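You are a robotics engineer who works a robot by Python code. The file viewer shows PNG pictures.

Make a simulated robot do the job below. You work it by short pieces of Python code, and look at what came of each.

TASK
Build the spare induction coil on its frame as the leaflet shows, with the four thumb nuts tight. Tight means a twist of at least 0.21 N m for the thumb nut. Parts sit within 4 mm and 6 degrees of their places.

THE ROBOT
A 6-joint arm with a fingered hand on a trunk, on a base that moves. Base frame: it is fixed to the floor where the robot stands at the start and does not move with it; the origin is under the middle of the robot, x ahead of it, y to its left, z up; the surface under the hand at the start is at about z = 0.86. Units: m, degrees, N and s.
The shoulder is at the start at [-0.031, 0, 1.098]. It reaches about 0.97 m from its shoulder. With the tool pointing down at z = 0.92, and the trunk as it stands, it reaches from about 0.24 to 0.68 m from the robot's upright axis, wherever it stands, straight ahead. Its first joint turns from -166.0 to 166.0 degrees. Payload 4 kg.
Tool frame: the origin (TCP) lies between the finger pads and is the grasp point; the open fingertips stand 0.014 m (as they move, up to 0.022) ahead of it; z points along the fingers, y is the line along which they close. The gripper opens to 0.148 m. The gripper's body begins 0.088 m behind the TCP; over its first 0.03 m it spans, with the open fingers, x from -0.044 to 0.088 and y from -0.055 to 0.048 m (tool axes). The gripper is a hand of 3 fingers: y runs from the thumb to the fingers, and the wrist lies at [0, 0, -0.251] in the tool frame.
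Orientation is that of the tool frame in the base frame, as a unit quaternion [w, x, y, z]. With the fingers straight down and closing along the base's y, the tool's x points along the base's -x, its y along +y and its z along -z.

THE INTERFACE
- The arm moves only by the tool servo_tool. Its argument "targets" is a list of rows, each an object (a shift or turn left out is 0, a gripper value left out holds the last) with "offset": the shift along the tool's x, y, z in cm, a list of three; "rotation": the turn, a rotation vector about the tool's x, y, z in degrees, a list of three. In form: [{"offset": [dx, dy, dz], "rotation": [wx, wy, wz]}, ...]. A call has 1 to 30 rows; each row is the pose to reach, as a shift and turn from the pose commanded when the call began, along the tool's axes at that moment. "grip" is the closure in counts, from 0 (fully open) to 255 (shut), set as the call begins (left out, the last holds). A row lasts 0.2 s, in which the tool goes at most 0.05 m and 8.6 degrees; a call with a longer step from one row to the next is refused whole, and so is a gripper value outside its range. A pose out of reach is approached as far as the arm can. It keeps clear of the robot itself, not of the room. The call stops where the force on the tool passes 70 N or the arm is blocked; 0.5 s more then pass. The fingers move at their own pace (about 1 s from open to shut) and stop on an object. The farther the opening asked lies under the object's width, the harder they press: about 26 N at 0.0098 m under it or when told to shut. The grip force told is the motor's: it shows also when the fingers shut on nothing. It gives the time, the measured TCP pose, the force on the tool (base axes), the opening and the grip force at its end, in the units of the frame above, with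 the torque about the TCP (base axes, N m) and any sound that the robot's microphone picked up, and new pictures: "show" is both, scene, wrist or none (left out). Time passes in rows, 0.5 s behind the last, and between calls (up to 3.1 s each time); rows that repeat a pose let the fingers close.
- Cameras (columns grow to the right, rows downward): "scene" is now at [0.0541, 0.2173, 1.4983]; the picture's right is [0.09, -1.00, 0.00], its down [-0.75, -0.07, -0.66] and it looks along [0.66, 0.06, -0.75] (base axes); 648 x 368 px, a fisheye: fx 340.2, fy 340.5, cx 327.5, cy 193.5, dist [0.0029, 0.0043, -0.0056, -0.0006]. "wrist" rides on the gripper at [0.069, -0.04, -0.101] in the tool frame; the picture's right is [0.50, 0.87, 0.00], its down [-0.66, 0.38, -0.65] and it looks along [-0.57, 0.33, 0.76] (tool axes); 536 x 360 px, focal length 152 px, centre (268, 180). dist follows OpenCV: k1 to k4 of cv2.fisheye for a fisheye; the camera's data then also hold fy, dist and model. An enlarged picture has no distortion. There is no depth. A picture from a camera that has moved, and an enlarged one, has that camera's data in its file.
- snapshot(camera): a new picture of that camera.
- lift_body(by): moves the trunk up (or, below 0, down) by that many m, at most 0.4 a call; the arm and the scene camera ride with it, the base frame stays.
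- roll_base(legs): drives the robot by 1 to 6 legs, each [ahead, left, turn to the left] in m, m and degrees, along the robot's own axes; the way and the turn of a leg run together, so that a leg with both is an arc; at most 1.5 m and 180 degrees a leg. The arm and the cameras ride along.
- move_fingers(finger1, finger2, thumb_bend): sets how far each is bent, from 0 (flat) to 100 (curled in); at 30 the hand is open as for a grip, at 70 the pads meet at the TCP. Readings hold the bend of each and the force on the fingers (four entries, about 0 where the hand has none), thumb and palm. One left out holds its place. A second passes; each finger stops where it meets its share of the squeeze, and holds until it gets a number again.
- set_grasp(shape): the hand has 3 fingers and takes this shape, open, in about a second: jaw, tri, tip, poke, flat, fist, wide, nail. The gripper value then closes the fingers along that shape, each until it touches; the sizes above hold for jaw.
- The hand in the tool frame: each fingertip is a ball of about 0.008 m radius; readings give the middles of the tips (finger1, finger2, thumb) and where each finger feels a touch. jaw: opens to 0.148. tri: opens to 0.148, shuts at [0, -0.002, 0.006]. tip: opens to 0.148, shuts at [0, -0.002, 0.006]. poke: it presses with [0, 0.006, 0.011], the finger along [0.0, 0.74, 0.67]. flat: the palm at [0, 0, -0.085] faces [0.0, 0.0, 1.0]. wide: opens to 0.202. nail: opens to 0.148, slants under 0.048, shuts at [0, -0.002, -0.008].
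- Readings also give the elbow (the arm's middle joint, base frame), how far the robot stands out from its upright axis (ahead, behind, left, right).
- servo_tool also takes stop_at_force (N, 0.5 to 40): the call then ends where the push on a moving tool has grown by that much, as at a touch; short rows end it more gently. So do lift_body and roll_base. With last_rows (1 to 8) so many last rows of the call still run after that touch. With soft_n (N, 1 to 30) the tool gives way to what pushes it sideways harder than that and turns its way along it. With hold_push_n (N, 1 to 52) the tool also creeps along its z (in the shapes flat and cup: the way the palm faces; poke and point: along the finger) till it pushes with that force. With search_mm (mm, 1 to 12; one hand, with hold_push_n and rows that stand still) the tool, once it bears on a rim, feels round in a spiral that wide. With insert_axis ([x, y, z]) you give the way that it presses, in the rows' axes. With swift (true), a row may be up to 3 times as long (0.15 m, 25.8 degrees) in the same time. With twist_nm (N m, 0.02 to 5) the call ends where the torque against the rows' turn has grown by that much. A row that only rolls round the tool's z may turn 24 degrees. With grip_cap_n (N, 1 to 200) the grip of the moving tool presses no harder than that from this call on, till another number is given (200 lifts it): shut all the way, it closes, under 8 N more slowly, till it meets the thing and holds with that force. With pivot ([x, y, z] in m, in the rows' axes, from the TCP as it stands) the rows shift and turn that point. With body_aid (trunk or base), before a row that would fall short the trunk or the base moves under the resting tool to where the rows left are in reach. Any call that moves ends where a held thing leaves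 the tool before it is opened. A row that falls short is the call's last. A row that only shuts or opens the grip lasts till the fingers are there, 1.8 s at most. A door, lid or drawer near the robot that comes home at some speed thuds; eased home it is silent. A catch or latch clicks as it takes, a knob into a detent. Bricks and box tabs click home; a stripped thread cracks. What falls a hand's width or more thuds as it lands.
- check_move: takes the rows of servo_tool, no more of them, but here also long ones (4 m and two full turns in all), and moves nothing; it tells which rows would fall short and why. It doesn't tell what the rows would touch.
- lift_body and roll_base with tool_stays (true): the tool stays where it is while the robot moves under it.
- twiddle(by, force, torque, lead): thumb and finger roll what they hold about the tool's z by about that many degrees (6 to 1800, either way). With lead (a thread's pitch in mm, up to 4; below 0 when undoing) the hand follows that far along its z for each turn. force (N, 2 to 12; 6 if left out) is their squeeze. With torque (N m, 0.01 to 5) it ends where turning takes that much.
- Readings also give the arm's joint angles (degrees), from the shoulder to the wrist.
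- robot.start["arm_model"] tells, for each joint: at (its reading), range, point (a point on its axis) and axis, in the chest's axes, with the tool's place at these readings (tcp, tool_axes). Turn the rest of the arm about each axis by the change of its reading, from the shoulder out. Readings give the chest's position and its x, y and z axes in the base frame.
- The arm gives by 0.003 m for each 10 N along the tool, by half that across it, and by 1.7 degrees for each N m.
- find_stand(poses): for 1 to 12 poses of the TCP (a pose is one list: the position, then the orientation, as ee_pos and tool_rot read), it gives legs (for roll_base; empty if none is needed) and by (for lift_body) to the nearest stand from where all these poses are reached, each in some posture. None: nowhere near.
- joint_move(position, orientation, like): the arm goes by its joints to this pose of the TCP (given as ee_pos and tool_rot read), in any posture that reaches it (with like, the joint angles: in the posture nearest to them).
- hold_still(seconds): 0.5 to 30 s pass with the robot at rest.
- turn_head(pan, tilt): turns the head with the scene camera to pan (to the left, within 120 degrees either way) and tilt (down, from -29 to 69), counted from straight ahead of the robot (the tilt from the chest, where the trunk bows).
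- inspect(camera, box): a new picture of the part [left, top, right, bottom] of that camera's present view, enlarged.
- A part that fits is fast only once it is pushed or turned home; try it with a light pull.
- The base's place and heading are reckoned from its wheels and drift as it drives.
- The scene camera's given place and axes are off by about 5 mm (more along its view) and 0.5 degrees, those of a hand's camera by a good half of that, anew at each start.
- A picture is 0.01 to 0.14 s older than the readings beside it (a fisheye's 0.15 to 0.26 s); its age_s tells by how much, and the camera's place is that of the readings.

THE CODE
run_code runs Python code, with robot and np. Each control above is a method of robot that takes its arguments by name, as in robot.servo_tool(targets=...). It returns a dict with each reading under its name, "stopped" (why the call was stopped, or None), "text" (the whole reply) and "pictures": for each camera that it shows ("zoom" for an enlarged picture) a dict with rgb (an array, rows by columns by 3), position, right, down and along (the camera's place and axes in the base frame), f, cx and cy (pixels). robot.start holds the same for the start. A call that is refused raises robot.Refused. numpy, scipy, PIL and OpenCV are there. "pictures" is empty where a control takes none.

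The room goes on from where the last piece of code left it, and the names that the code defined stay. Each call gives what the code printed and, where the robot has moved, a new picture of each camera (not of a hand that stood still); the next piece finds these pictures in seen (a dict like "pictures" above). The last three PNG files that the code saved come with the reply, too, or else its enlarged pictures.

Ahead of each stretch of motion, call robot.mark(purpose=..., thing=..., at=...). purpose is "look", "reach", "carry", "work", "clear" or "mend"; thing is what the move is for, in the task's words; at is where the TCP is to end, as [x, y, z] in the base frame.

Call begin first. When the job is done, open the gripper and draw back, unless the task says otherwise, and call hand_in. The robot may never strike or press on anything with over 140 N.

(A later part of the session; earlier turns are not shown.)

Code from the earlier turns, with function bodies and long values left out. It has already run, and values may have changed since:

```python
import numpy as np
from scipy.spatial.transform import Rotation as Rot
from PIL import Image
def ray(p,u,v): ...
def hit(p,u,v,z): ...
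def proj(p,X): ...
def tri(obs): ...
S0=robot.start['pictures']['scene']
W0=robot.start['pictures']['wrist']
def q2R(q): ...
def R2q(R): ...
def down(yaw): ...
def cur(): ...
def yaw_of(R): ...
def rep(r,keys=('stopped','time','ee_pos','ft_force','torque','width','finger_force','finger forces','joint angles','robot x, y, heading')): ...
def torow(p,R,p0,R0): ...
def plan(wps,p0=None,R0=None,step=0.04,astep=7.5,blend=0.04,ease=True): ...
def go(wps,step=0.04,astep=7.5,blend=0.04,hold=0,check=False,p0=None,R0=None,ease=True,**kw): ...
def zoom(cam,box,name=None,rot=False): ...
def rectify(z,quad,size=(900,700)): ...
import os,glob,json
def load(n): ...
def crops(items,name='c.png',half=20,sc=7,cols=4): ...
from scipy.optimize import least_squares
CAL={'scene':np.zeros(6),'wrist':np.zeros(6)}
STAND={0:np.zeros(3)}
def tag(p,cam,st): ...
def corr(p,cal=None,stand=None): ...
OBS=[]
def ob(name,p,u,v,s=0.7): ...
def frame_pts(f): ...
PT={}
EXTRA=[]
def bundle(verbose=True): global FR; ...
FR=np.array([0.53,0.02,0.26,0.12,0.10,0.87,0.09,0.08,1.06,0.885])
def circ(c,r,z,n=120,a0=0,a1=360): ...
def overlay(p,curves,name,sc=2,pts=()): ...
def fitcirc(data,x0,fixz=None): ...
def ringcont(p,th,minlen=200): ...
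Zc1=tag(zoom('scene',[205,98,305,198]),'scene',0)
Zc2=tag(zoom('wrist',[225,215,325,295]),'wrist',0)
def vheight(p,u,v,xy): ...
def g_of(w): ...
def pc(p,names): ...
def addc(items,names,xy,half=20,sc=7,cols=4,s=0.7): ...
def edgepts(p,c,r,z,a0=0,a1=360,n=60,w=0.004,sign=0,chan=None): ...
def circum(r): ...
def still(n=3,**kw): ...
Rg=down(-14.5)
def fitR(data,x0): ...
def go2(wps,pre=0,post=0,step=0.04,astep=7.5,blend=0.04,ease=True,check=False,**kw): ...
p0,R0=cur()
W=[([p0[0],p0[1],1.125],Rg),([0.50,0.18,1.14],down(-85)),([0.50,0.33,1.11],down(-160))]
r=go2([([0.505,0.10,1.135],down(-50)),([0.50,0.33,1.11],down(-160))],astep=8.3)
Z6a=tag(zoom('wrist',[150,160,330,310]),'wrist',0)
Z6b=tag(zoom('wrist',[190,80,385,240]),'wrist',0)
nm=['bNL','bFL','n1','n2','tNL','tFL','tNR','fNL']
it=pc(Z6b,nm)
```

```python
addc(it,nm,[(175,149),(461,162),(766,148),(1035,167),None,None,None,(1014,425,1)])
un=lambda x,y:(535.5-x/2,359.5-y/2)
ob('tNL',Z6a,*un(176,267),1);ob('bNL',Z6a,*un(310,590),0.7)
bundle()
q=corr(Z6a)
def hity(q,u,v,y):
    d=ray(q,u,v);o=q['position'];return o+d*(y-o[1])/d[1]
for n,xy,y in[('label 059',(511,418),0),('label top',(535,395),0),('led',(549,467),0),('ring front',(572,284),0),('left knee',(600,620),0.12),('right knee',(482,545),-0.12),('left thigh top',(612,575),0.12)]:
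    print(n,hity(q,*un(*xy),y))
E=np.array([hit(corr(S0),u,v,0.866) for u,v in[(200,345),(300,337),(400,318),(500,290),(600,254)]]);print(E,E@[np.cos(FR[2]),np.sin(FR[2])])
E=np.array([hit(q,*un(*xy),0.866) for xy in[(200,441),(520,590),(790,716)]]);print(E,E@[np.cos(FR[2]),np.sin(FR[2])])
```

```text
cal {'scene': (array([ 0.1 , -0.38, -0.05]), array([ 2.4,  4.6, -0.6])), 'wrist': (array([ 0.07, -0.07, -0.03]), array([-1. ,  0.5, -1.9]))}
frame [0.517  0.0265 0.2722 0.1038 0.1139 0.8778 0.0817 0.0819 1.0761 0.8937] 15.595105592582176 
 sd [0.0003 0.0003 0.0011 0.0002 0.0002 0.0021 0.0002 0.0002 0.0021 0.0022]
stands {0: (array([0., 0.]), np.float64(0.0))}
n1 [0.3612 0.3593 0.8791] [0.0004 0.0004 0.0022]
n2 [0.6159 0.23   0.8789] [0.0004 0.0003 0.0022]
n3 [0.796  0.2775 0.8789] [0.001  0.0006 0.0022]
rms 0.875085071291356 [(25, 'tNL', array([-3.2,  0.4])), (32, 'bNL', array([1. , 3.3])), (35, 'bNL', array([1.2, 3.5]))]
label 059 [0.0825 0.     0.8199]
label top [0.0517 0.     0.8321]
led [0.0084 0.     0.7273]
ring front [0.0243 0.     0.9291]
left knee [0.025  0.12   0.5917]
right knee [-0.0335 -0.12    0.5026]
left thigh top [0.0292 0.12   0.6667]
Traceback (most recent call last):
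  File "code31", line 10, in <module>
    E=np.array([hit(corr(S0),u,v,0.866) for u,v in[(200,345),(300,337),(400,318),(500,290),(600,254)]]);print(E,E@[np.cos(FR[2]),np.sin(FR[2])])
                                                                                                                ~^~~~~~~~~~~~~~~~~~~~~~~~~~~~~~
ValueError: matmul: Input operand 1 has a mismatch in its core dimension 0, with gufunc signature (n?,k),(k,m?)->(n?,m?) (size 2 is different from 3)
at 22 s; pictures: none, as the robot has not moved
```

```python
U=np.array([np.cos(FR[2]),np.sin(FR[2])]);V=np.array([-U[1],U[0]])
E=np.array([hit(corr(S0),u,v,0.866) for u,v in[(200,345),(300,337),(400,318),(500,290),(600,254)]]);print(E[:,:2]@U)
E=np.array([hit(q,*un(*xy),0.866) for xy in[(200,441),(520,590),(790,716)]]);print(E[:,:2]@U)
c1=corr(Zc1);c2=corr(Zc2)
print(tri([(c1,329,602),(c2,306,46)]),tri([(c1,268,352),(c2,322,241)]),tri([(c1,514,208),(c2,151,267)]),tri([(c1,96,208),(c2,365,299)]))
P=np.array([hit(c1,u,v,1.004) for u,v in[(268,347),(514,208),(337,88),(96,208)]]);print(P.mean(0),np.linalg.norm(P-P.mean(0),axis=1),np.degrees(np.arctan2(*(P-P.mean(0))[:,[1,0]].T)))
r=rep(robot.set_grasp(shape='wide'));print(r['fingertips'])
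r=rep(robot.roll_base(legs=[[0.125,0.155,0]]));print(r['text'])
```

```text
[0.3147 0.3094 0.3104 0.3133 0.3134]
[0.314  0.3168 0.3187]
(array([0.6007, 0.4619, 0.8612]), [0.0003437370607640683, 0.00034373706076394703]) (array([0.5996, 0.4602, 1.0012]), [0.00026115448931035703, 0.00026115448931026596]) (array([0.6904, 0.3849, 1.0031]), [0.0003461652366597907, 0.0003461652366600342]) (array([0.6779, 0.5519, 1.0012]), [0.00034323144403482713, 0.0003432314440348398])
[0.682 0.467 1.004] [0.0834 0.0831 0.083  0.0831] [-174.9084  -84.721     5.0411   95.0238]
stopped: None | time: 22.4 | ee_pos: [0.498, 0.329, 1.1108] | ft_force: [1.5, 0.0, -0.3] | torque: [0.02, 0.01, 0.0] | width: 0.2013 | finger_force: 0.1 | finger forces: [0.0, 0.1, 0.0, 0.0, 0.0, 0.0] | joint angles: [-34.3, 33.8, 0.0, 54.1, -5.1, 85.0, 104.6] | robot x, y, heading: [-0.0024, -0.0006, 0.2] | yaw -160.2 z-axis [-0.002 -0.002 -1.   ]
[[0.0959, 0.0547, -0.0107], [-0.0949, 0.0551, -0.0122], [0.0, -0.1087, -0.0132]]
stopped: None | time: 24.5 | ee_pos: [0.6243, 0.4828, 1.1088] | ft_force: [-0.2, -0.2, 0.2] | torque: [0.01, -0.04, 0.03] | width: 0.2012 | finger_force: 0.1 | finger forces: [0.0, 0.0, 0.1, 0.1, 0.0, 0.0] | joint angles: [-34.3, 33.9, 0.0, 54.0, -5.1, 85.0, 104.5] | robot x, y, heading: [0.1212, 0.1583, -0.2] | yaw -160.4 z-axis [ 0.    -0.002 -1.   ]
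time: 24.5
ee_pos: [0.6243, 0.4828, 1.1088]
tool_rot: [0.001, 0.985, 0.17, 0.0]
ft_force: [-0.2, -0.2, 0.2]
torque: [0.01, -0.04, 0.03]
width: 0.2012
finger_force: 0.1
shape: wide
bend: [5.0, 5.0, 0.0]
finger forces: [0.0, 0.0, 0.1, 0.1, 0.0, 0.0]
fingertips: [[0.0933, 0.0549, -0.0117], [-0.0949, 0.0551, -0.0122], [0.0, -0.1087, -0.0132]]
joint angles: [-34.3, 33.9, 0.0, 54.0, -5.1, 85.0, 104.5]
elbow: [0.3348, 0.2923, 1.3542]
trunk travel left (down, up): [-0.25, 0.067]
robot x, y, heading: [0.1212, 0.1583, -0.2]
stands out: [0.617, 0.293, 0.443, 0.26]
chest position: [0.0639, 0.1566, 1.1024]
chest axes: [[0.9881, -0.0057, -0.1537], [0.0059, 1.0, 0.0006], [0.1537, -0.0015, 0.9881]]
head pan, tilt: [5.2, 48.5]
at 25 s; pictures: scene, wrist
```

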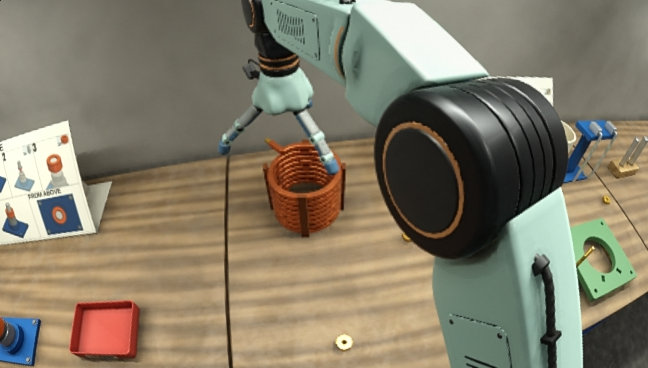

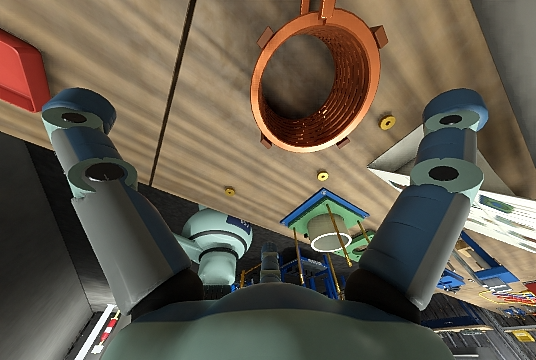

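```python
CS=1;STAND[1]=np.zeros(3)
def snap():
    return tag(seen['scene'],'scene',CS),tag(seen['wrist'],'wrist',CS)
def zz(cam,box): return tag(zoom(cam,box),cam,CS)
S7,W7=snap()
Z7a=zz('wrist',[235,0,405,160]);Z7b=zz('wrist',[215,105,405,275]);Z7s=zz('scene',[250,130,360,245])
nm=['n1','n2','n3','bNL','bFL','tNL','tFL','tNR'];it=pc(Z7b,nm);crops(it,'b.png')
Image.fromarray(np.array(Z7a['rgb'],np.uint8)).resize((1608,1080),Image.BICUBIC).save('a.png')
Image.fromarray(np.array(Z7s['rgb'],np.uint8)).resize((1296,1296),Image.BICUBIC).save('c.png')
```

```text
at 25 s; pictures: b.png, a.png, c.png
```

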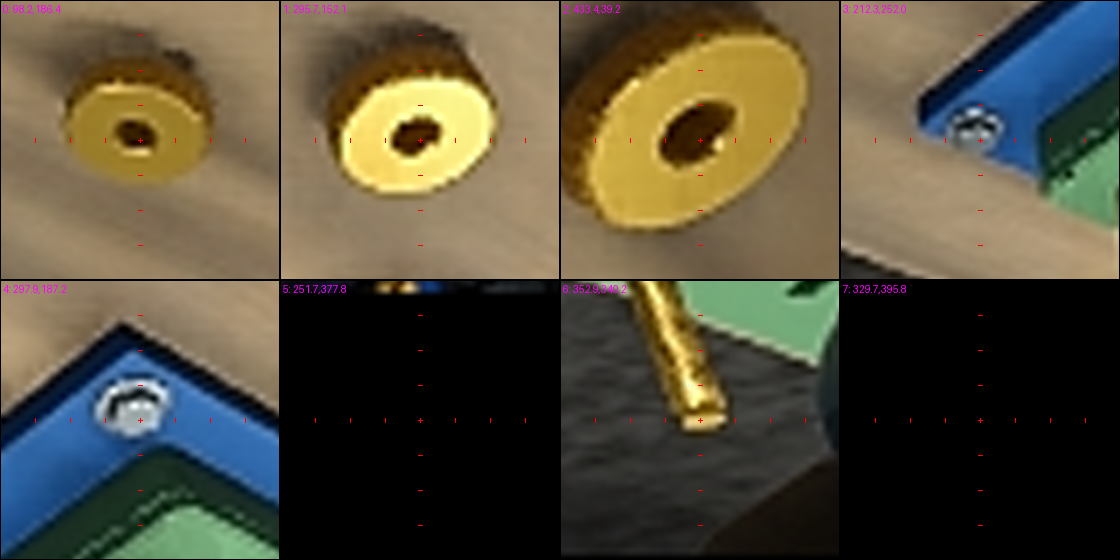

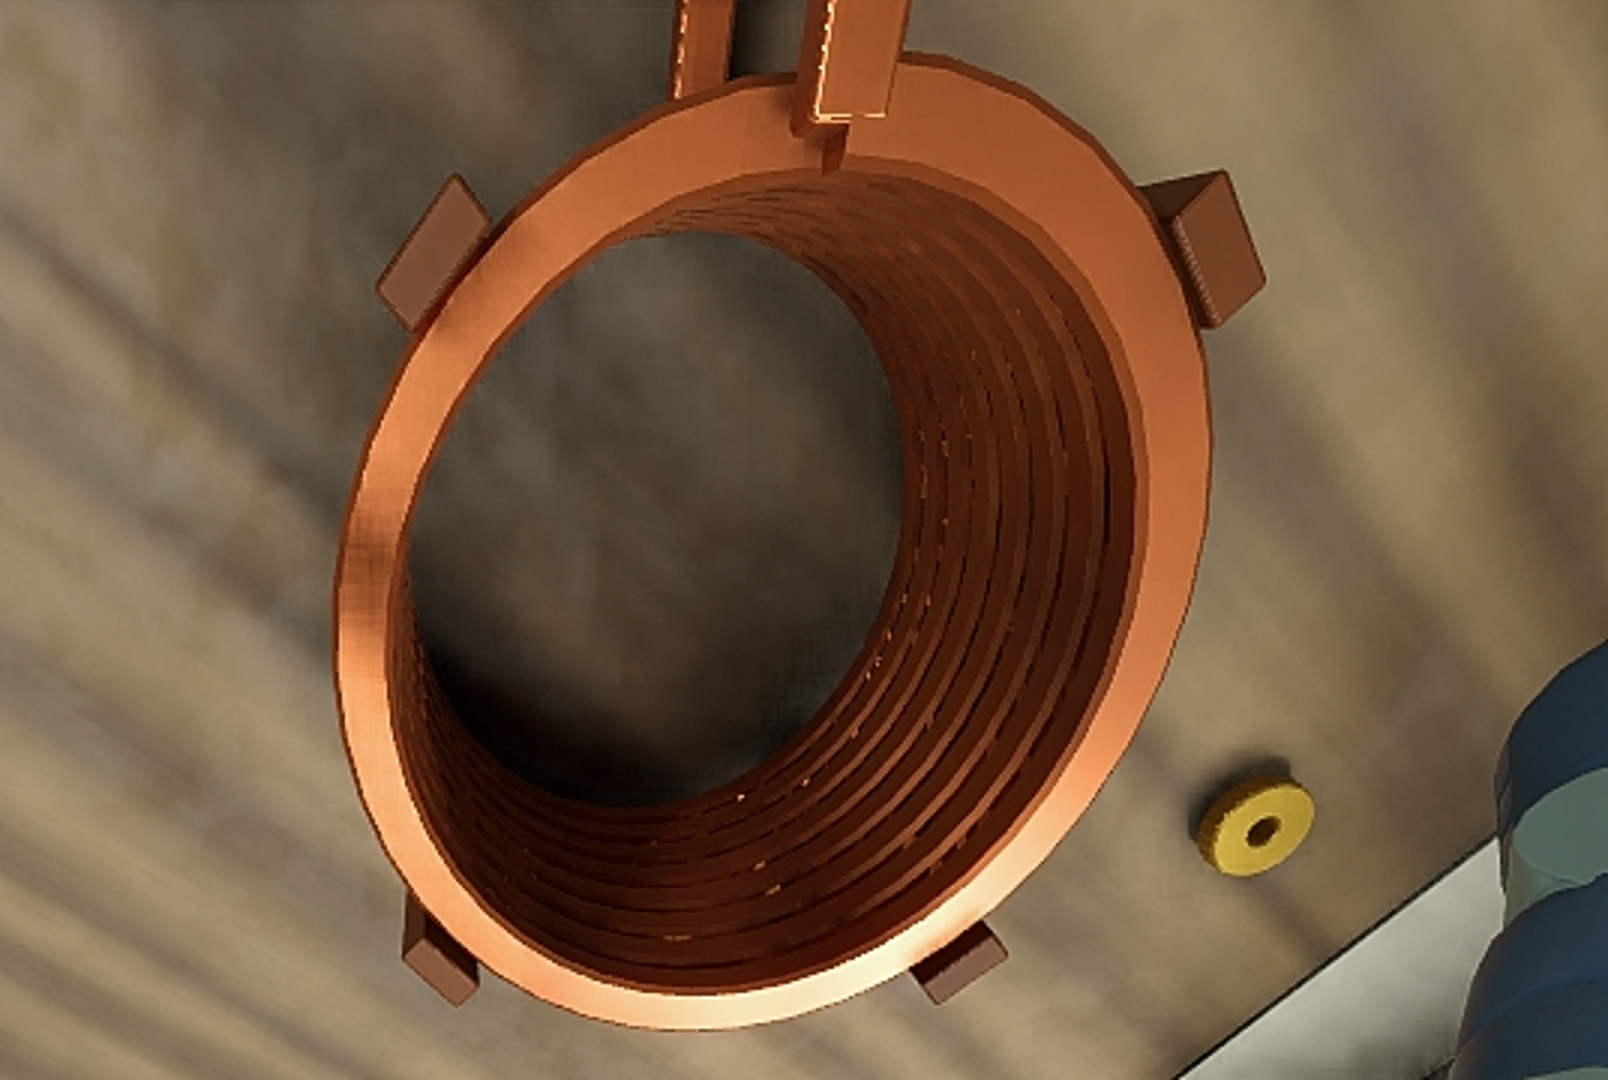

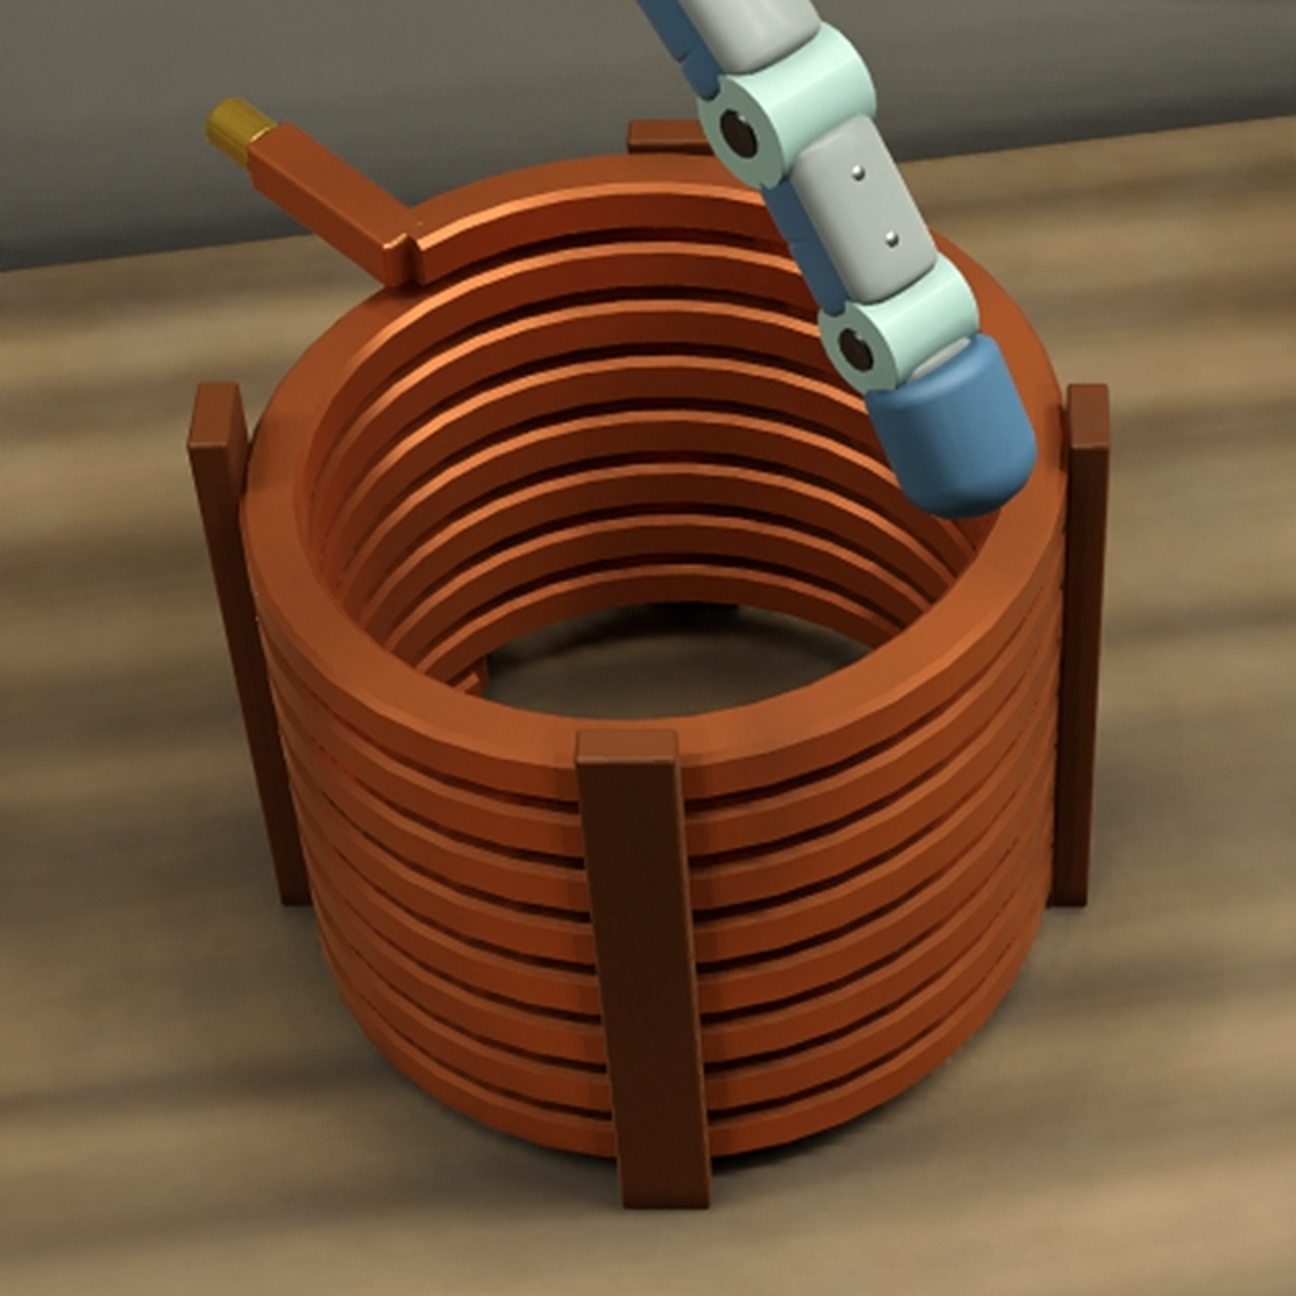

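```python
addc(it,nm,[(137,135),(416,136),(699,134),(975,133),(135,415),None,(704,420),None])
s3=lambda x,y,k=3:((x+0.5)/k-0.5,(y+0.5)/k-0.5)
for n,a,b,c in[('sA',(448,968),(627,745),(268,347)),('sB',(965,963),(1089,416),(514,208)),('sC',(1220,248),None,(337,88)),('sD',(434,252),(214,414),(96,208))]:
    ob(n,Z7a,*s3(*a));ob(n,Zc1,*c,1.2)
    if b: ob(n,Z7s,*s3(*b,2),1)
POSE={}
def pkey(p): return (p['cam'],p['st'])+tuple(np.round(np.r_[p['position'],p['along']],3))
def corr(p,cal=None,stand=None,pose=None):
    cal=cal or CAL; stand=stand or STAND; pose=POSE if pose is None else pose
    if '_k' not in p: p['_k']=pkey(p)
    c=cal[p['cam']]+pose.get(p['_k'],0);A=np.array([p['right'],p['down'],p['along']],float).T
    U_,_,Vt=np.linalg.svd(A);A=U_@Vt
    o=np.array(p['position'],float)+A@c[3:];A=A@Rot.from_rotvec(c[:3]).as_matrix()
    s=stand.get(p['st'],np.zeros(3));cs,sn=np.cos(s[2]),np.sin(s[2]);Rz=np.array([[cs,-sn,0],[sn,cs,0],[0,0,1]])
    o=Rz@o+np.r_[s[:2],0];A=Rz@A
    q=dict(p);q.update(position=o,right=A[:,0],down=A[:,1],along=A[:,2],cx=p['cx']-0.5,cy=p['cy']-0.5);return q
def bundle(verbose=True,show=None):
    global FR
    names=sorted({o[0] for o in OBS}-set(frame_pts(FR)))
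    for n in names:
        if n not in PT:
            o=[(corr(p),u,v) for m,p,u,v,s in OBS if m==n]
            PT[n]=tri(o)[0] if len({tuple(np.round(x[0]['position'],2)) for x in o})>1 else hit(*o[0],0.88)
    sts=sorted({o[1]['st'] for o in OBS}-{0})
    for o in OBS: corr(o[1])
    keys=sorted({o[1]['_k'] for o in OBS})
    x0=np.r_[CAL['scene'],CAL['wrist'],FR,np.ravel([STAND.get(s,np.zeros(3)) for s in sts]),np.ravel([PT[n] for n in names]),np.ravel([POSE.get(k,np.zeros(6)) for k in keys])]
    grp={}
    for i,(n,p,u,v,s) in enumerate(OBS): grp.setdefault(id(p),[p,[]])[1].append(i)
    UV=np.array([[o[2],o[3]] for o in OBS]);SG=np.array([np.hypot(o[4],o[1]['f']*0.0003) for o in OBS])
    def un(x):
        cal={'scene':x[:6],'wrist':x[6:12]};f=x[12:22];k=22
        st={0:np.zeros(3)}
        for s in sts: st[s]=x[k:k+3];k+=3
        P=frame_pts(f)
        for n in names: P[n]=x[k:k+3];k+=3
        po={}
        for s in keys: po[s]=x[k:k+6];k+=6
        return cal,f,st,P,po
    def res(x):
        cal,f,st,P,po=un(x);e=np.zeros((len(OBS),2))
        for p,idx in grp.values():
            e[idx]=proj(corr(p,cal,st,po),np.array([P[OBS[i][0]] for i in idx]))
        out=[((e-UV)/SG[:,None]).ravel(),cal['scene']/np.array([.006,.006,.006,.003,.003,.005]),cal['wrist']/np.array([.0035,.0035,.0035,.0018,.0018,.003])]
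        for s in sts: out.append(st[s]/np.array([.03,.03,.05]))
        for s in keys: out.append(po[s]/np.array([.0015,.0015,.0015,.0005,.0005,.0005]))
        for ex in EXTRA: out.append(np.atleast_1d(ex(P,f)))
        for n in names: out.append((P[n]-PT[n])/0.3)
        return np.concatenate(out)
    r=least_squares(res,x0,x_scale=0.01,loss='soft_l1',f_scale=2,max_nfev=12);cal,f,st,P,po=un(r.x)
    CAL.update(cal);STAND.update(st);FR=f;PT.update(P);POSE.update(po)
    sd=np.sqrt(np.diag(np.linalg.inv(r.jac.T@r.jac)))
    if verbose:
        print('cal',{k:(np.degrees(v[:3]).round(2),(v[3:]*1000).round(1)) for k,v in cal.items()});print('frame',f,np.degrees(f[2]).round(2));print('stands',{s:(v[:2].round(4),np.degrees(v[2]).round(2)) for s,v in st.items()})
        k=22+3*len(sts)
        for i,n in enumerate(names):
            if show is None or n in show: print(n,P[n],sd[k+3*i:k+3*i+3])
        e=r.fun[:2*len(OBS)].reshape(-1,2);print('rms',np.sqrt((e**2).mean()).round(2),[(i,OBS[i][0],e[i].round(1)) for i in range(len(OBS)) if abs(e[i]).max()>2.5])
def toOd(X,st=None):
    s=STAND[CS if st is None else st];X=np.array(X,float);return Rot.from_euler('z',-s[2]).apply(X-np.r_[s[:2],0])
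def toW(X,st=None):
    s=STAND[CS if st is None else st];return Rot.from_euler('z',s[2]).apply(np.array(X,float))+np.r_[s[:2],0]
def yawOd(a): return a-np.degrees(STAND[CS][2])
import time;t=time.time();bundle();print(time.time()-t)
P=np.array([PT[k] for k in('sA','sB','sC','sD')]);cc=P.mean(0);print(cc,np.linalg.norm((P-cc)[:,:2],axis=1),np.degrees(np.arctan2(*(P-cc)[:,[1,0]].T)),toOd(cc))
print([ (k[0],np.degrees(v[:3]).round(2),(v[3:]*1000).round(1)) for k,v in POSE.items()])
```

```text
cal {'scene': (array([ 0.1 , -0.39, -0.02]), array([ 2.1,  4.6, -0.4])), 'wrist': (array([ 0.07, -0.05,  0.03]), array([-1.1,  0.7, -1.5]))}
frame [0.517  0.0266 0.2705 0.1039 0.114  0.8775 0.0819 0.0817 1.076  0.8934] 15.5
stands {0: (array([0., 0.]), np.float64(0.0)), 1: (array([ 0.0007, -0.001 ]), np.float64(0.07))}
n1 [0.3618 0.3596 0.8788] [0.0006 0.0006 0.0022]
n2 [0.6158 0.2301 0.8787] [0.0006 0.0006 0.0022]
n3 [0.7962 0.2776 0.8787] [0.0011 0.0009 0.0023]
sA [0.6034 0.4613 1.0003] [0.001  0.0009 0.0022]
sB [0.6936 0.3854 1.0004] [0.0011 0.0009 0.0022]
sC [0.769  0.4759 1.0011] [0.0013 0.0011 0.0023]
sD [0.6789 0.5519 1.0012] [0.0013 0.0011 0.0023]
rms 0.5 [(25, 'tNL', array([-2.9,  0.8]))]
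2.1534483432769775
[0.6862 0.4686 1.0008] [0.0832 0.0835 0.0831 0.0836] [-174.931   -84.9182    5.0093   95.0225] [0.6861 0.4688 1.0008]
[('scene', array([0.01, 0.02, 0.02]), array([ 0.1,  0.1, -0. ])), ('scene', array([-0.  , -0.04, -0.02]), array([-0.1, -0. ,  0. ])), ('wrist', array([0.02, 0.01, 0.03]), array([-0.1, -0.2, -0.4])), ('wrist', array([-0.06, -0.  , -0.  ]), array([-0. ,  0.4,  0.6])), ('wrist', array([-0.03,  0.01, -0.02]), array([0. , 0.2, 0. ])), ('wrist', array([ 0.06, -0.  ,  0.01]), array([ 0.1, -0.2, -0.3])), ('wrist', array([ 0.04, -0.02, -0.04]), array([-0.1, -0.3,  0.1])), ('wrist', array([-0.01, -0.  ,  0.03]), array([ 0. ,  0.1, -0. ]))]
at 25 s; pictures: none, as the robot has not moved
```

```python
c=toOd(cc);Rc=down(yawOd(-160))
robot.mark(purpose='reach',thing='coil',at=[c[0],c[1],0.979])
W=[([c[0],c[1],1.04],Rc),([c[0],c[1],0.979],Rc)]
go2(W,check=True,step=0.025,blend=0.02)
r=go2(W,step=0.025,blend=0.02,post=1)
```

```text
8 every row is in reach
fingertips at the last pose, as now bent (base frame): [[0.793, 0.449, 0.99], [0.615, 0.385, 0.992], [0.649, 0.571, 0.993]]
stopped: None | time: 26.6 | ee_pos: [0.6862, 0.4681, 0.9788] | ft_force: [0.4, -0.6, -0.3] | torque: [-0.01, -0.03, 0.02] | width: 0.2012 | finger_force: 0.1 | finger forces: [0.0, 0.1, 0.1, 0.1, 0.0, 0.1] | joint angles: [-29.2, 46.5, 0.0, 51.3, -4.6, 74.8, 99.7] | robot x, y, heading: [0.1215, 0.1586, -0.2] | yaw -160.0 z-axis [-0.003 -0.005 -1.   ]
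    joints allow a turn about the tool's z of : [70.0, -270.0]
at 27 s; pictures: scene, wrist
```

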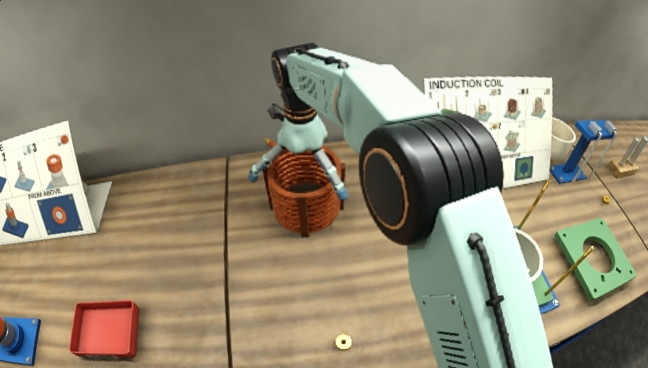

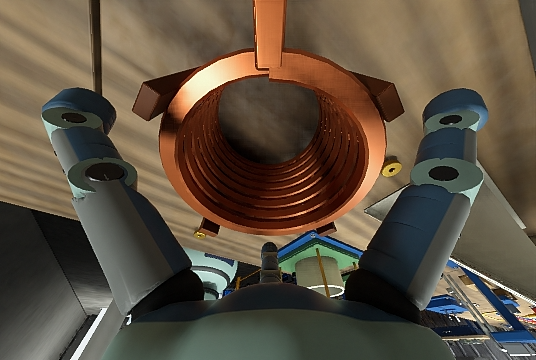

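```python
S8,W8=snap();Z8a=zz('wrist',[120,0,420,245])
r=still(3,grip=255);print(r['fingertips'],circum(r))
Z9s=zz('scene',[245,110,365,240])
```

```text
stopped: None | time: 29.2 | ee_pos: [0.6866, 0.467, 0.9809] | ft_force: [0.4, -3.0, 2.0] | torque: [0.18, -0.18, 0.12] | width: 0.1429 | finger_force: 26.4 | finger forces: [27.3, 28.0, 0.1, 0.1, 26.4, 0.0] | joint angles: [-29.1, 46.1, 0.0, 51.8, -4.5, 74.3, 99.4] | robot x, y, heading: [0.1215, 0.1586, -0.2] | yaw -159.9 z-axis [ 0.002  0.    -1.   ]
    mean force : [0.09, -0.56, 0.86]
    touch : [[0.0672, 0.0378, -0.0154], [-0.0677, 0.0387, -0.01], [0.0002, -0.0826, -0.0052]]
    joints allow a turn about the tool's z of : [70.0, -270.0]
[[0.0723, 0.0407, 0.0037], [-0.0731, 0.0425, 0.004], [0.0006, -0.0866, 0.0019]] (array([-0.0009, -0.0019]), np.float64(0.0847224832823429), array([0.0037, 0.004 , 0.0019]))
at 29 s; pictures: scene, wrist, 067_zoom.png, 069_zoom.png
```

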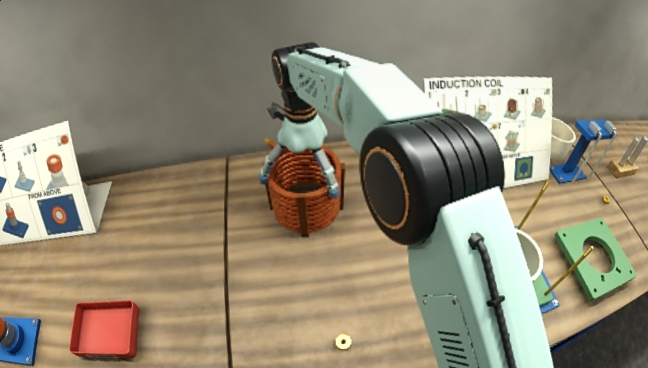

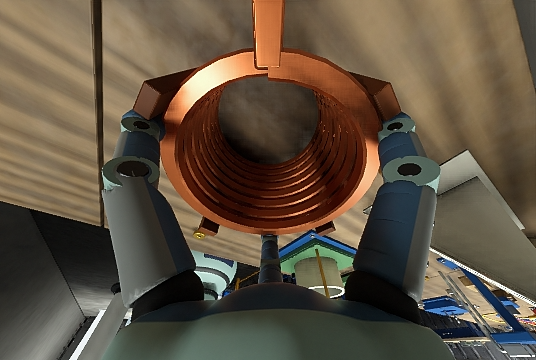

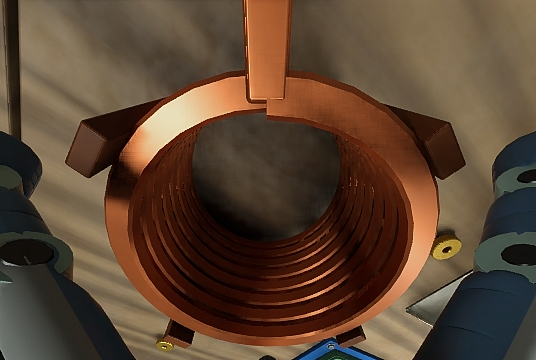

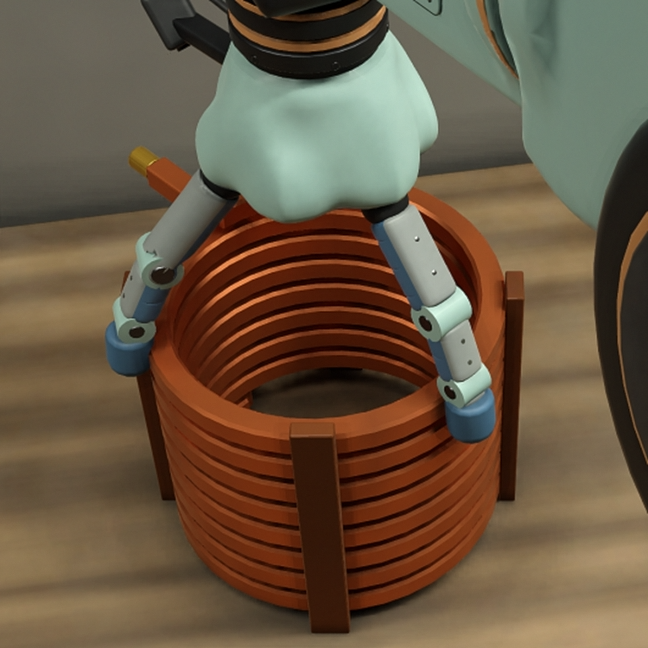

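```python
p0,R0=cur()
robot.mark(purpose='carry',thing='coil',at=[0.517,0.027,1.01])
r=go2([(p0+[-0.004,-0.002,0.03],Rc)],step=0.008);print(r['fingertips'],circum(r))
```

```text
stopped: None | time: 30.8 | ee_pos: [0.6849, 0.4669, 1.0129] | ft_force: [1.1, -9.6, -0.9] | torque: [0.04, -0.09, 0.1] | width: 0.1402 | finger_force: 25.6 | finger forces: [12.3, 14.1, 0.0, 0.1, 0.0, 0.0] | joint angles: [-29.3, 44.5, 0.0, 49.3, -4.2, 78.6, 99.9] | robot x, y, heading: [0.1216, 0.1587, -0.3] | yaw -160.4 z-axis [-0.002  0.002 -1.   ]
    touch : [[0.0625, 0.0307, 0.0086], [-0.0643, 0.0301, 0.0079], None]
    joints allow a turn about the tool's z of : [70.0, -270.0]
[[0.0666, 0.0333, 0.0071], [-0.0665, 0.0329, 0.0072], [0.0, -0.0719, 0.0072]] (array([0.0001, 0.0017]), np.float64(0.07359028718810771), array([0.0071, 0.0072, 0.0072]))
at 31 s; pictures: scene, wrist
```

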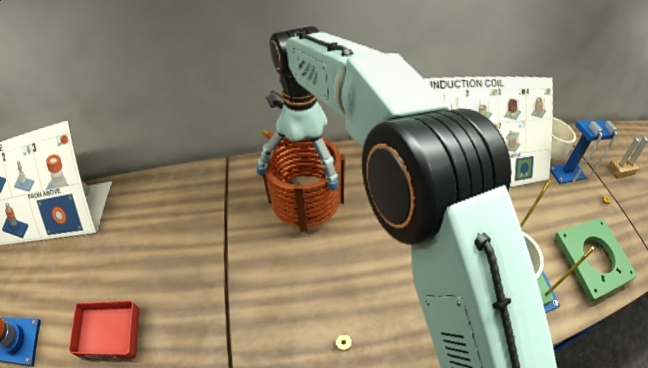

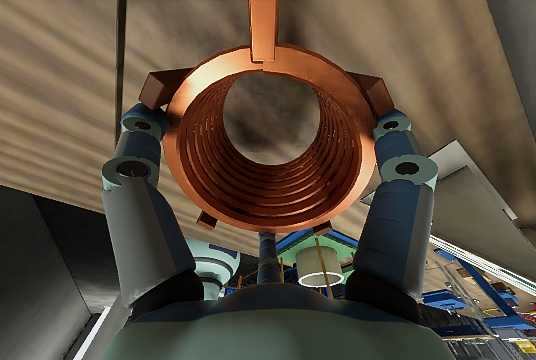

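```python
S10,W10=snap();Z10s=zz('scene',[245,110,365,240]);Z10a=zz('wrist',[120,0,420,245])
Image.fromarray(np.array(Z10s['rgb'],np.uint8)).resize((1296,1296),Image.BICUBIC).save('a.png')
Image.fromarray(np.array(Z10a['rgb'],np.uint8)).resize((1072,720),Image.BICUBIC).save('b.png')
Image.fromarray(np.array(Z9s['rgb'],np.uint8)).resize((1296,1296),Image.BICUBIC).save('c.png')
```

```text
at 33 s; pictures: a.png, b.png, c.png
```

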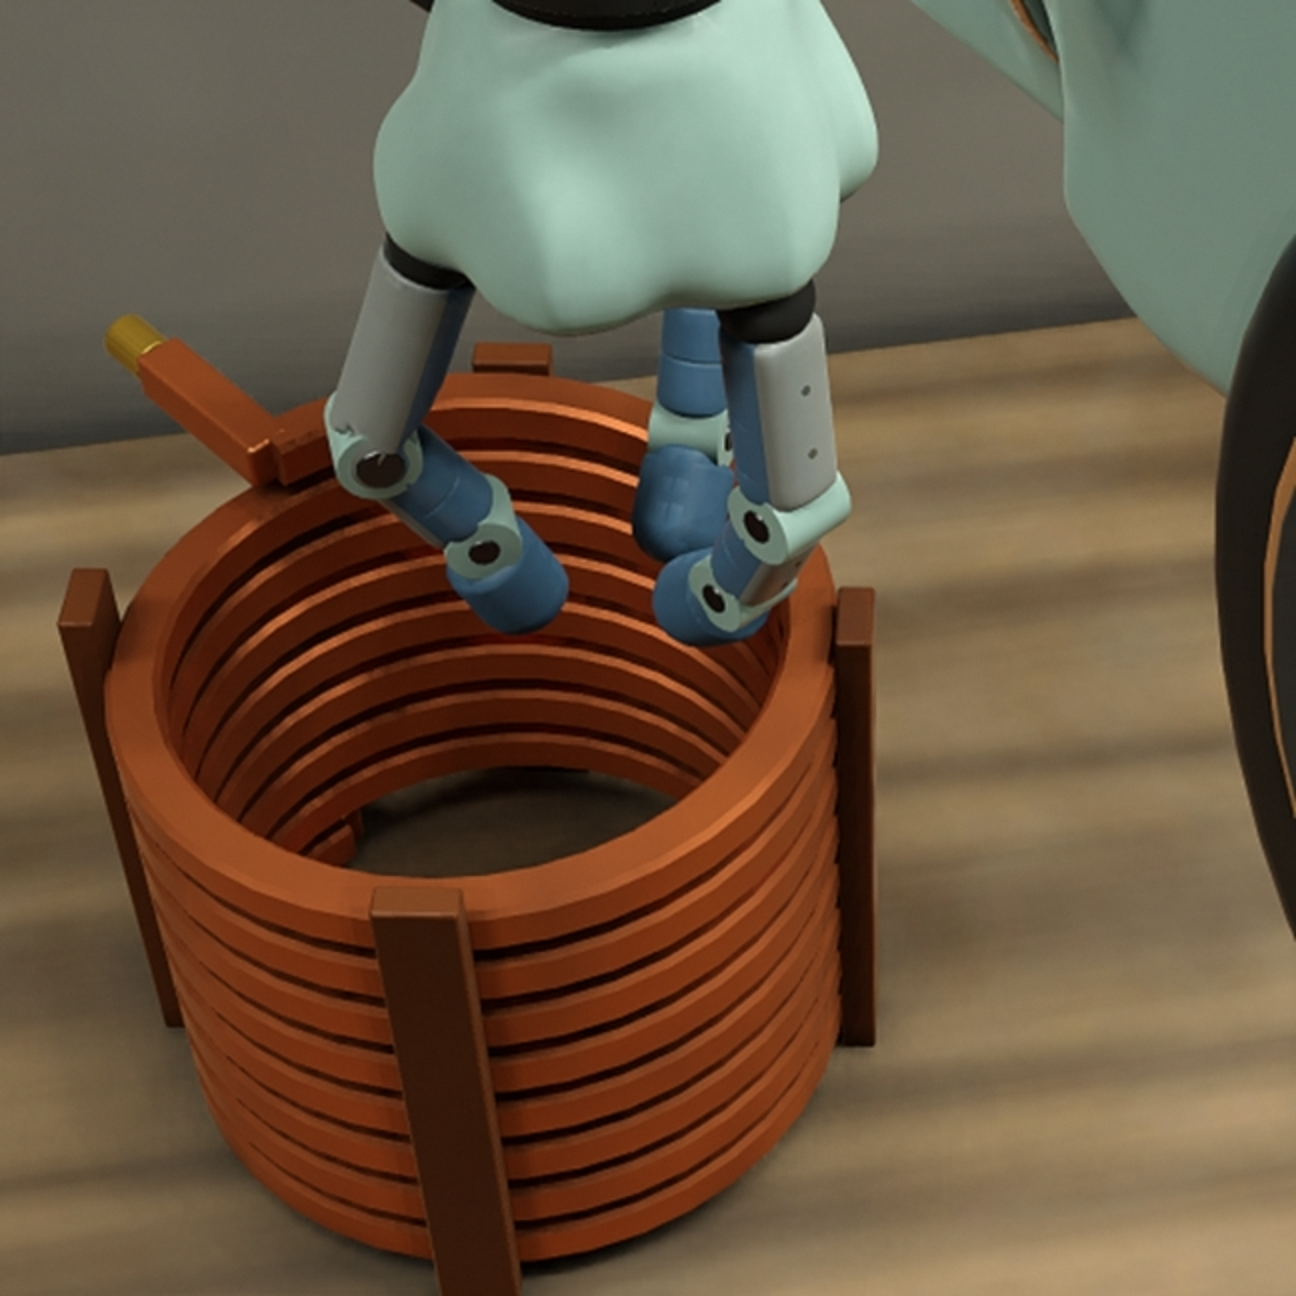

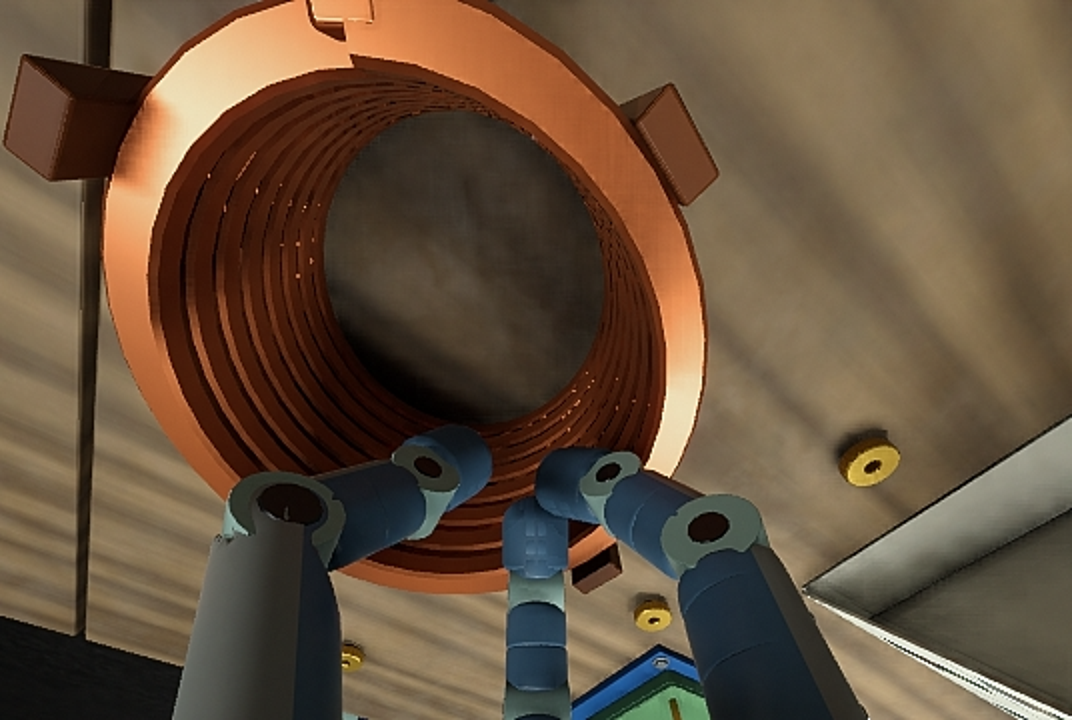

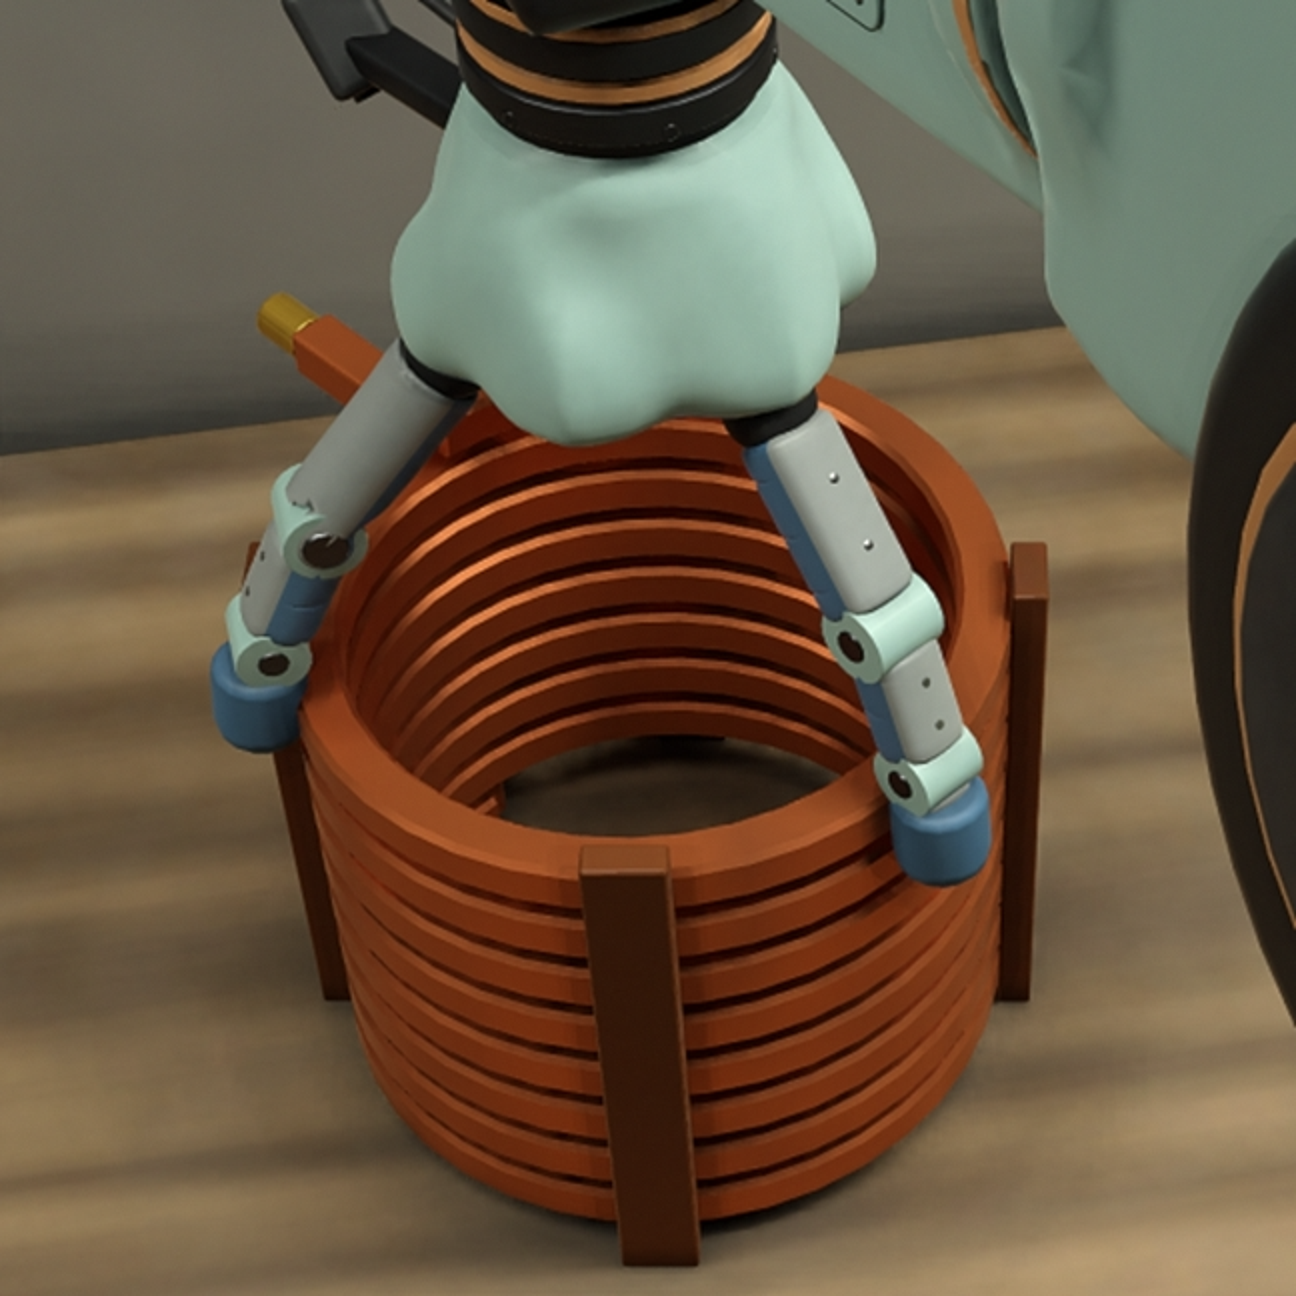

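```python
fl=sorted(glob.glob('pics/*_wrist.json'));print(fl[-5:])
Wa=load(os.path.basename(fl[-3])[:-5]);Wb=load(os.path.basename(fl[-2])[:-5]);Wc=load(os.path.basename(fl[-1])[:-5])
fs=sorted(glob.glob('pics/*_scene.json'));Sa=load(os.path.basename(fs[-2])[:-5]);Sb=load(os.path.basename(fs[-1])[:-5])
out=Image.new('RGB',(1200,600))
for i,s in enumerate((Sa,Sb)): out.paste(Image.fromarray(s['rgb']).crop((235,110,365,240)).resize((600,600),Image.BICUBIC),(600*i,0))
out.save('a.png')
out=Image.new('RGB',(1080,1500))
for i,s in enumerate((Wb,Wc)): out.paste(Image.fromarray(s['rgb']).crop((90,20,450,270)).resize((1080,750),Image.BICUBIC),(0,750*i))
out.save('b.png')
# finger joints in the tool frame from the wrist pictures (thumb's side face at x=+0.010)
TC={'position':np.array([0.069,-0.04,-0.101]),'f':151.7,'cx':267.5,'cy':179.5}
p_,R_=np.array(robot.start['ee_pos']),q2R(robot.start['tool_rot'])
for k in('right','down','along'): TC[k]=R_.inv().apply(W0[k])
TC['position']=R_.inv().apply(W0['position']-p_);print(TC)
def hitx(u,v,x): d=ray(TC,u,v);o=TC['position'];return o+d*(x-o[0])/d[0]
for n,a,b in[('open .082',(148,167),(157,126)),('coil .0866',(132,168),(140,125)),('wide',(104,172),(73,117)),('ring .0725',(138,170),(170,131)),('.043',(155,171),(208,149)),('bend0 .099',(110,172),(119,120))]: print(n,hitx(*a,0.010),hitx(*b,0.010))
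```

```text
['pics/055_wrist.json', 'pics/060_wrist.json', 'pics/066_wrist.json', 'pics/070_wrist.json', 'pics/072_wrist.json']
{'position': array([ 0.0681, -0.0377, -0.1012]), 'f': 151.7, 'cx': 267.5, 'cy': 179.5, 'right': array([ 0.4997,  0.8663, -0.0003]), 'down': array([-0.6554,  0.3778, -0.654 ]), 'along': array([-0.5664,  0.327 ,  0.7565])}
open .082 [ 0.01   -0.0624 -0.0492] [ 0.01   -0.074  -0.0192]
coil .0866 [ 0.01   -0.0663 -0.0526] [ 0.01   -0.0792 -0.0245]
wide [ 0.01   -0.0715 -0.0585] [ 0.01   -0.0959 -0.0376]
ring .0725 [ 0.01   -0.0643 -0.0525] [ 0.01   -0.0677 -0.0185]
.043 [ 0.01   -0.0594 -0.05  ] [ 0.01   -0.0458 -0.0194]
bend0 .099 [ 0.01   -0.0703 -0.0577] [ 0.01   -0.0863 -0.0275]
at 33 s; pictures: a.png, b.png
```

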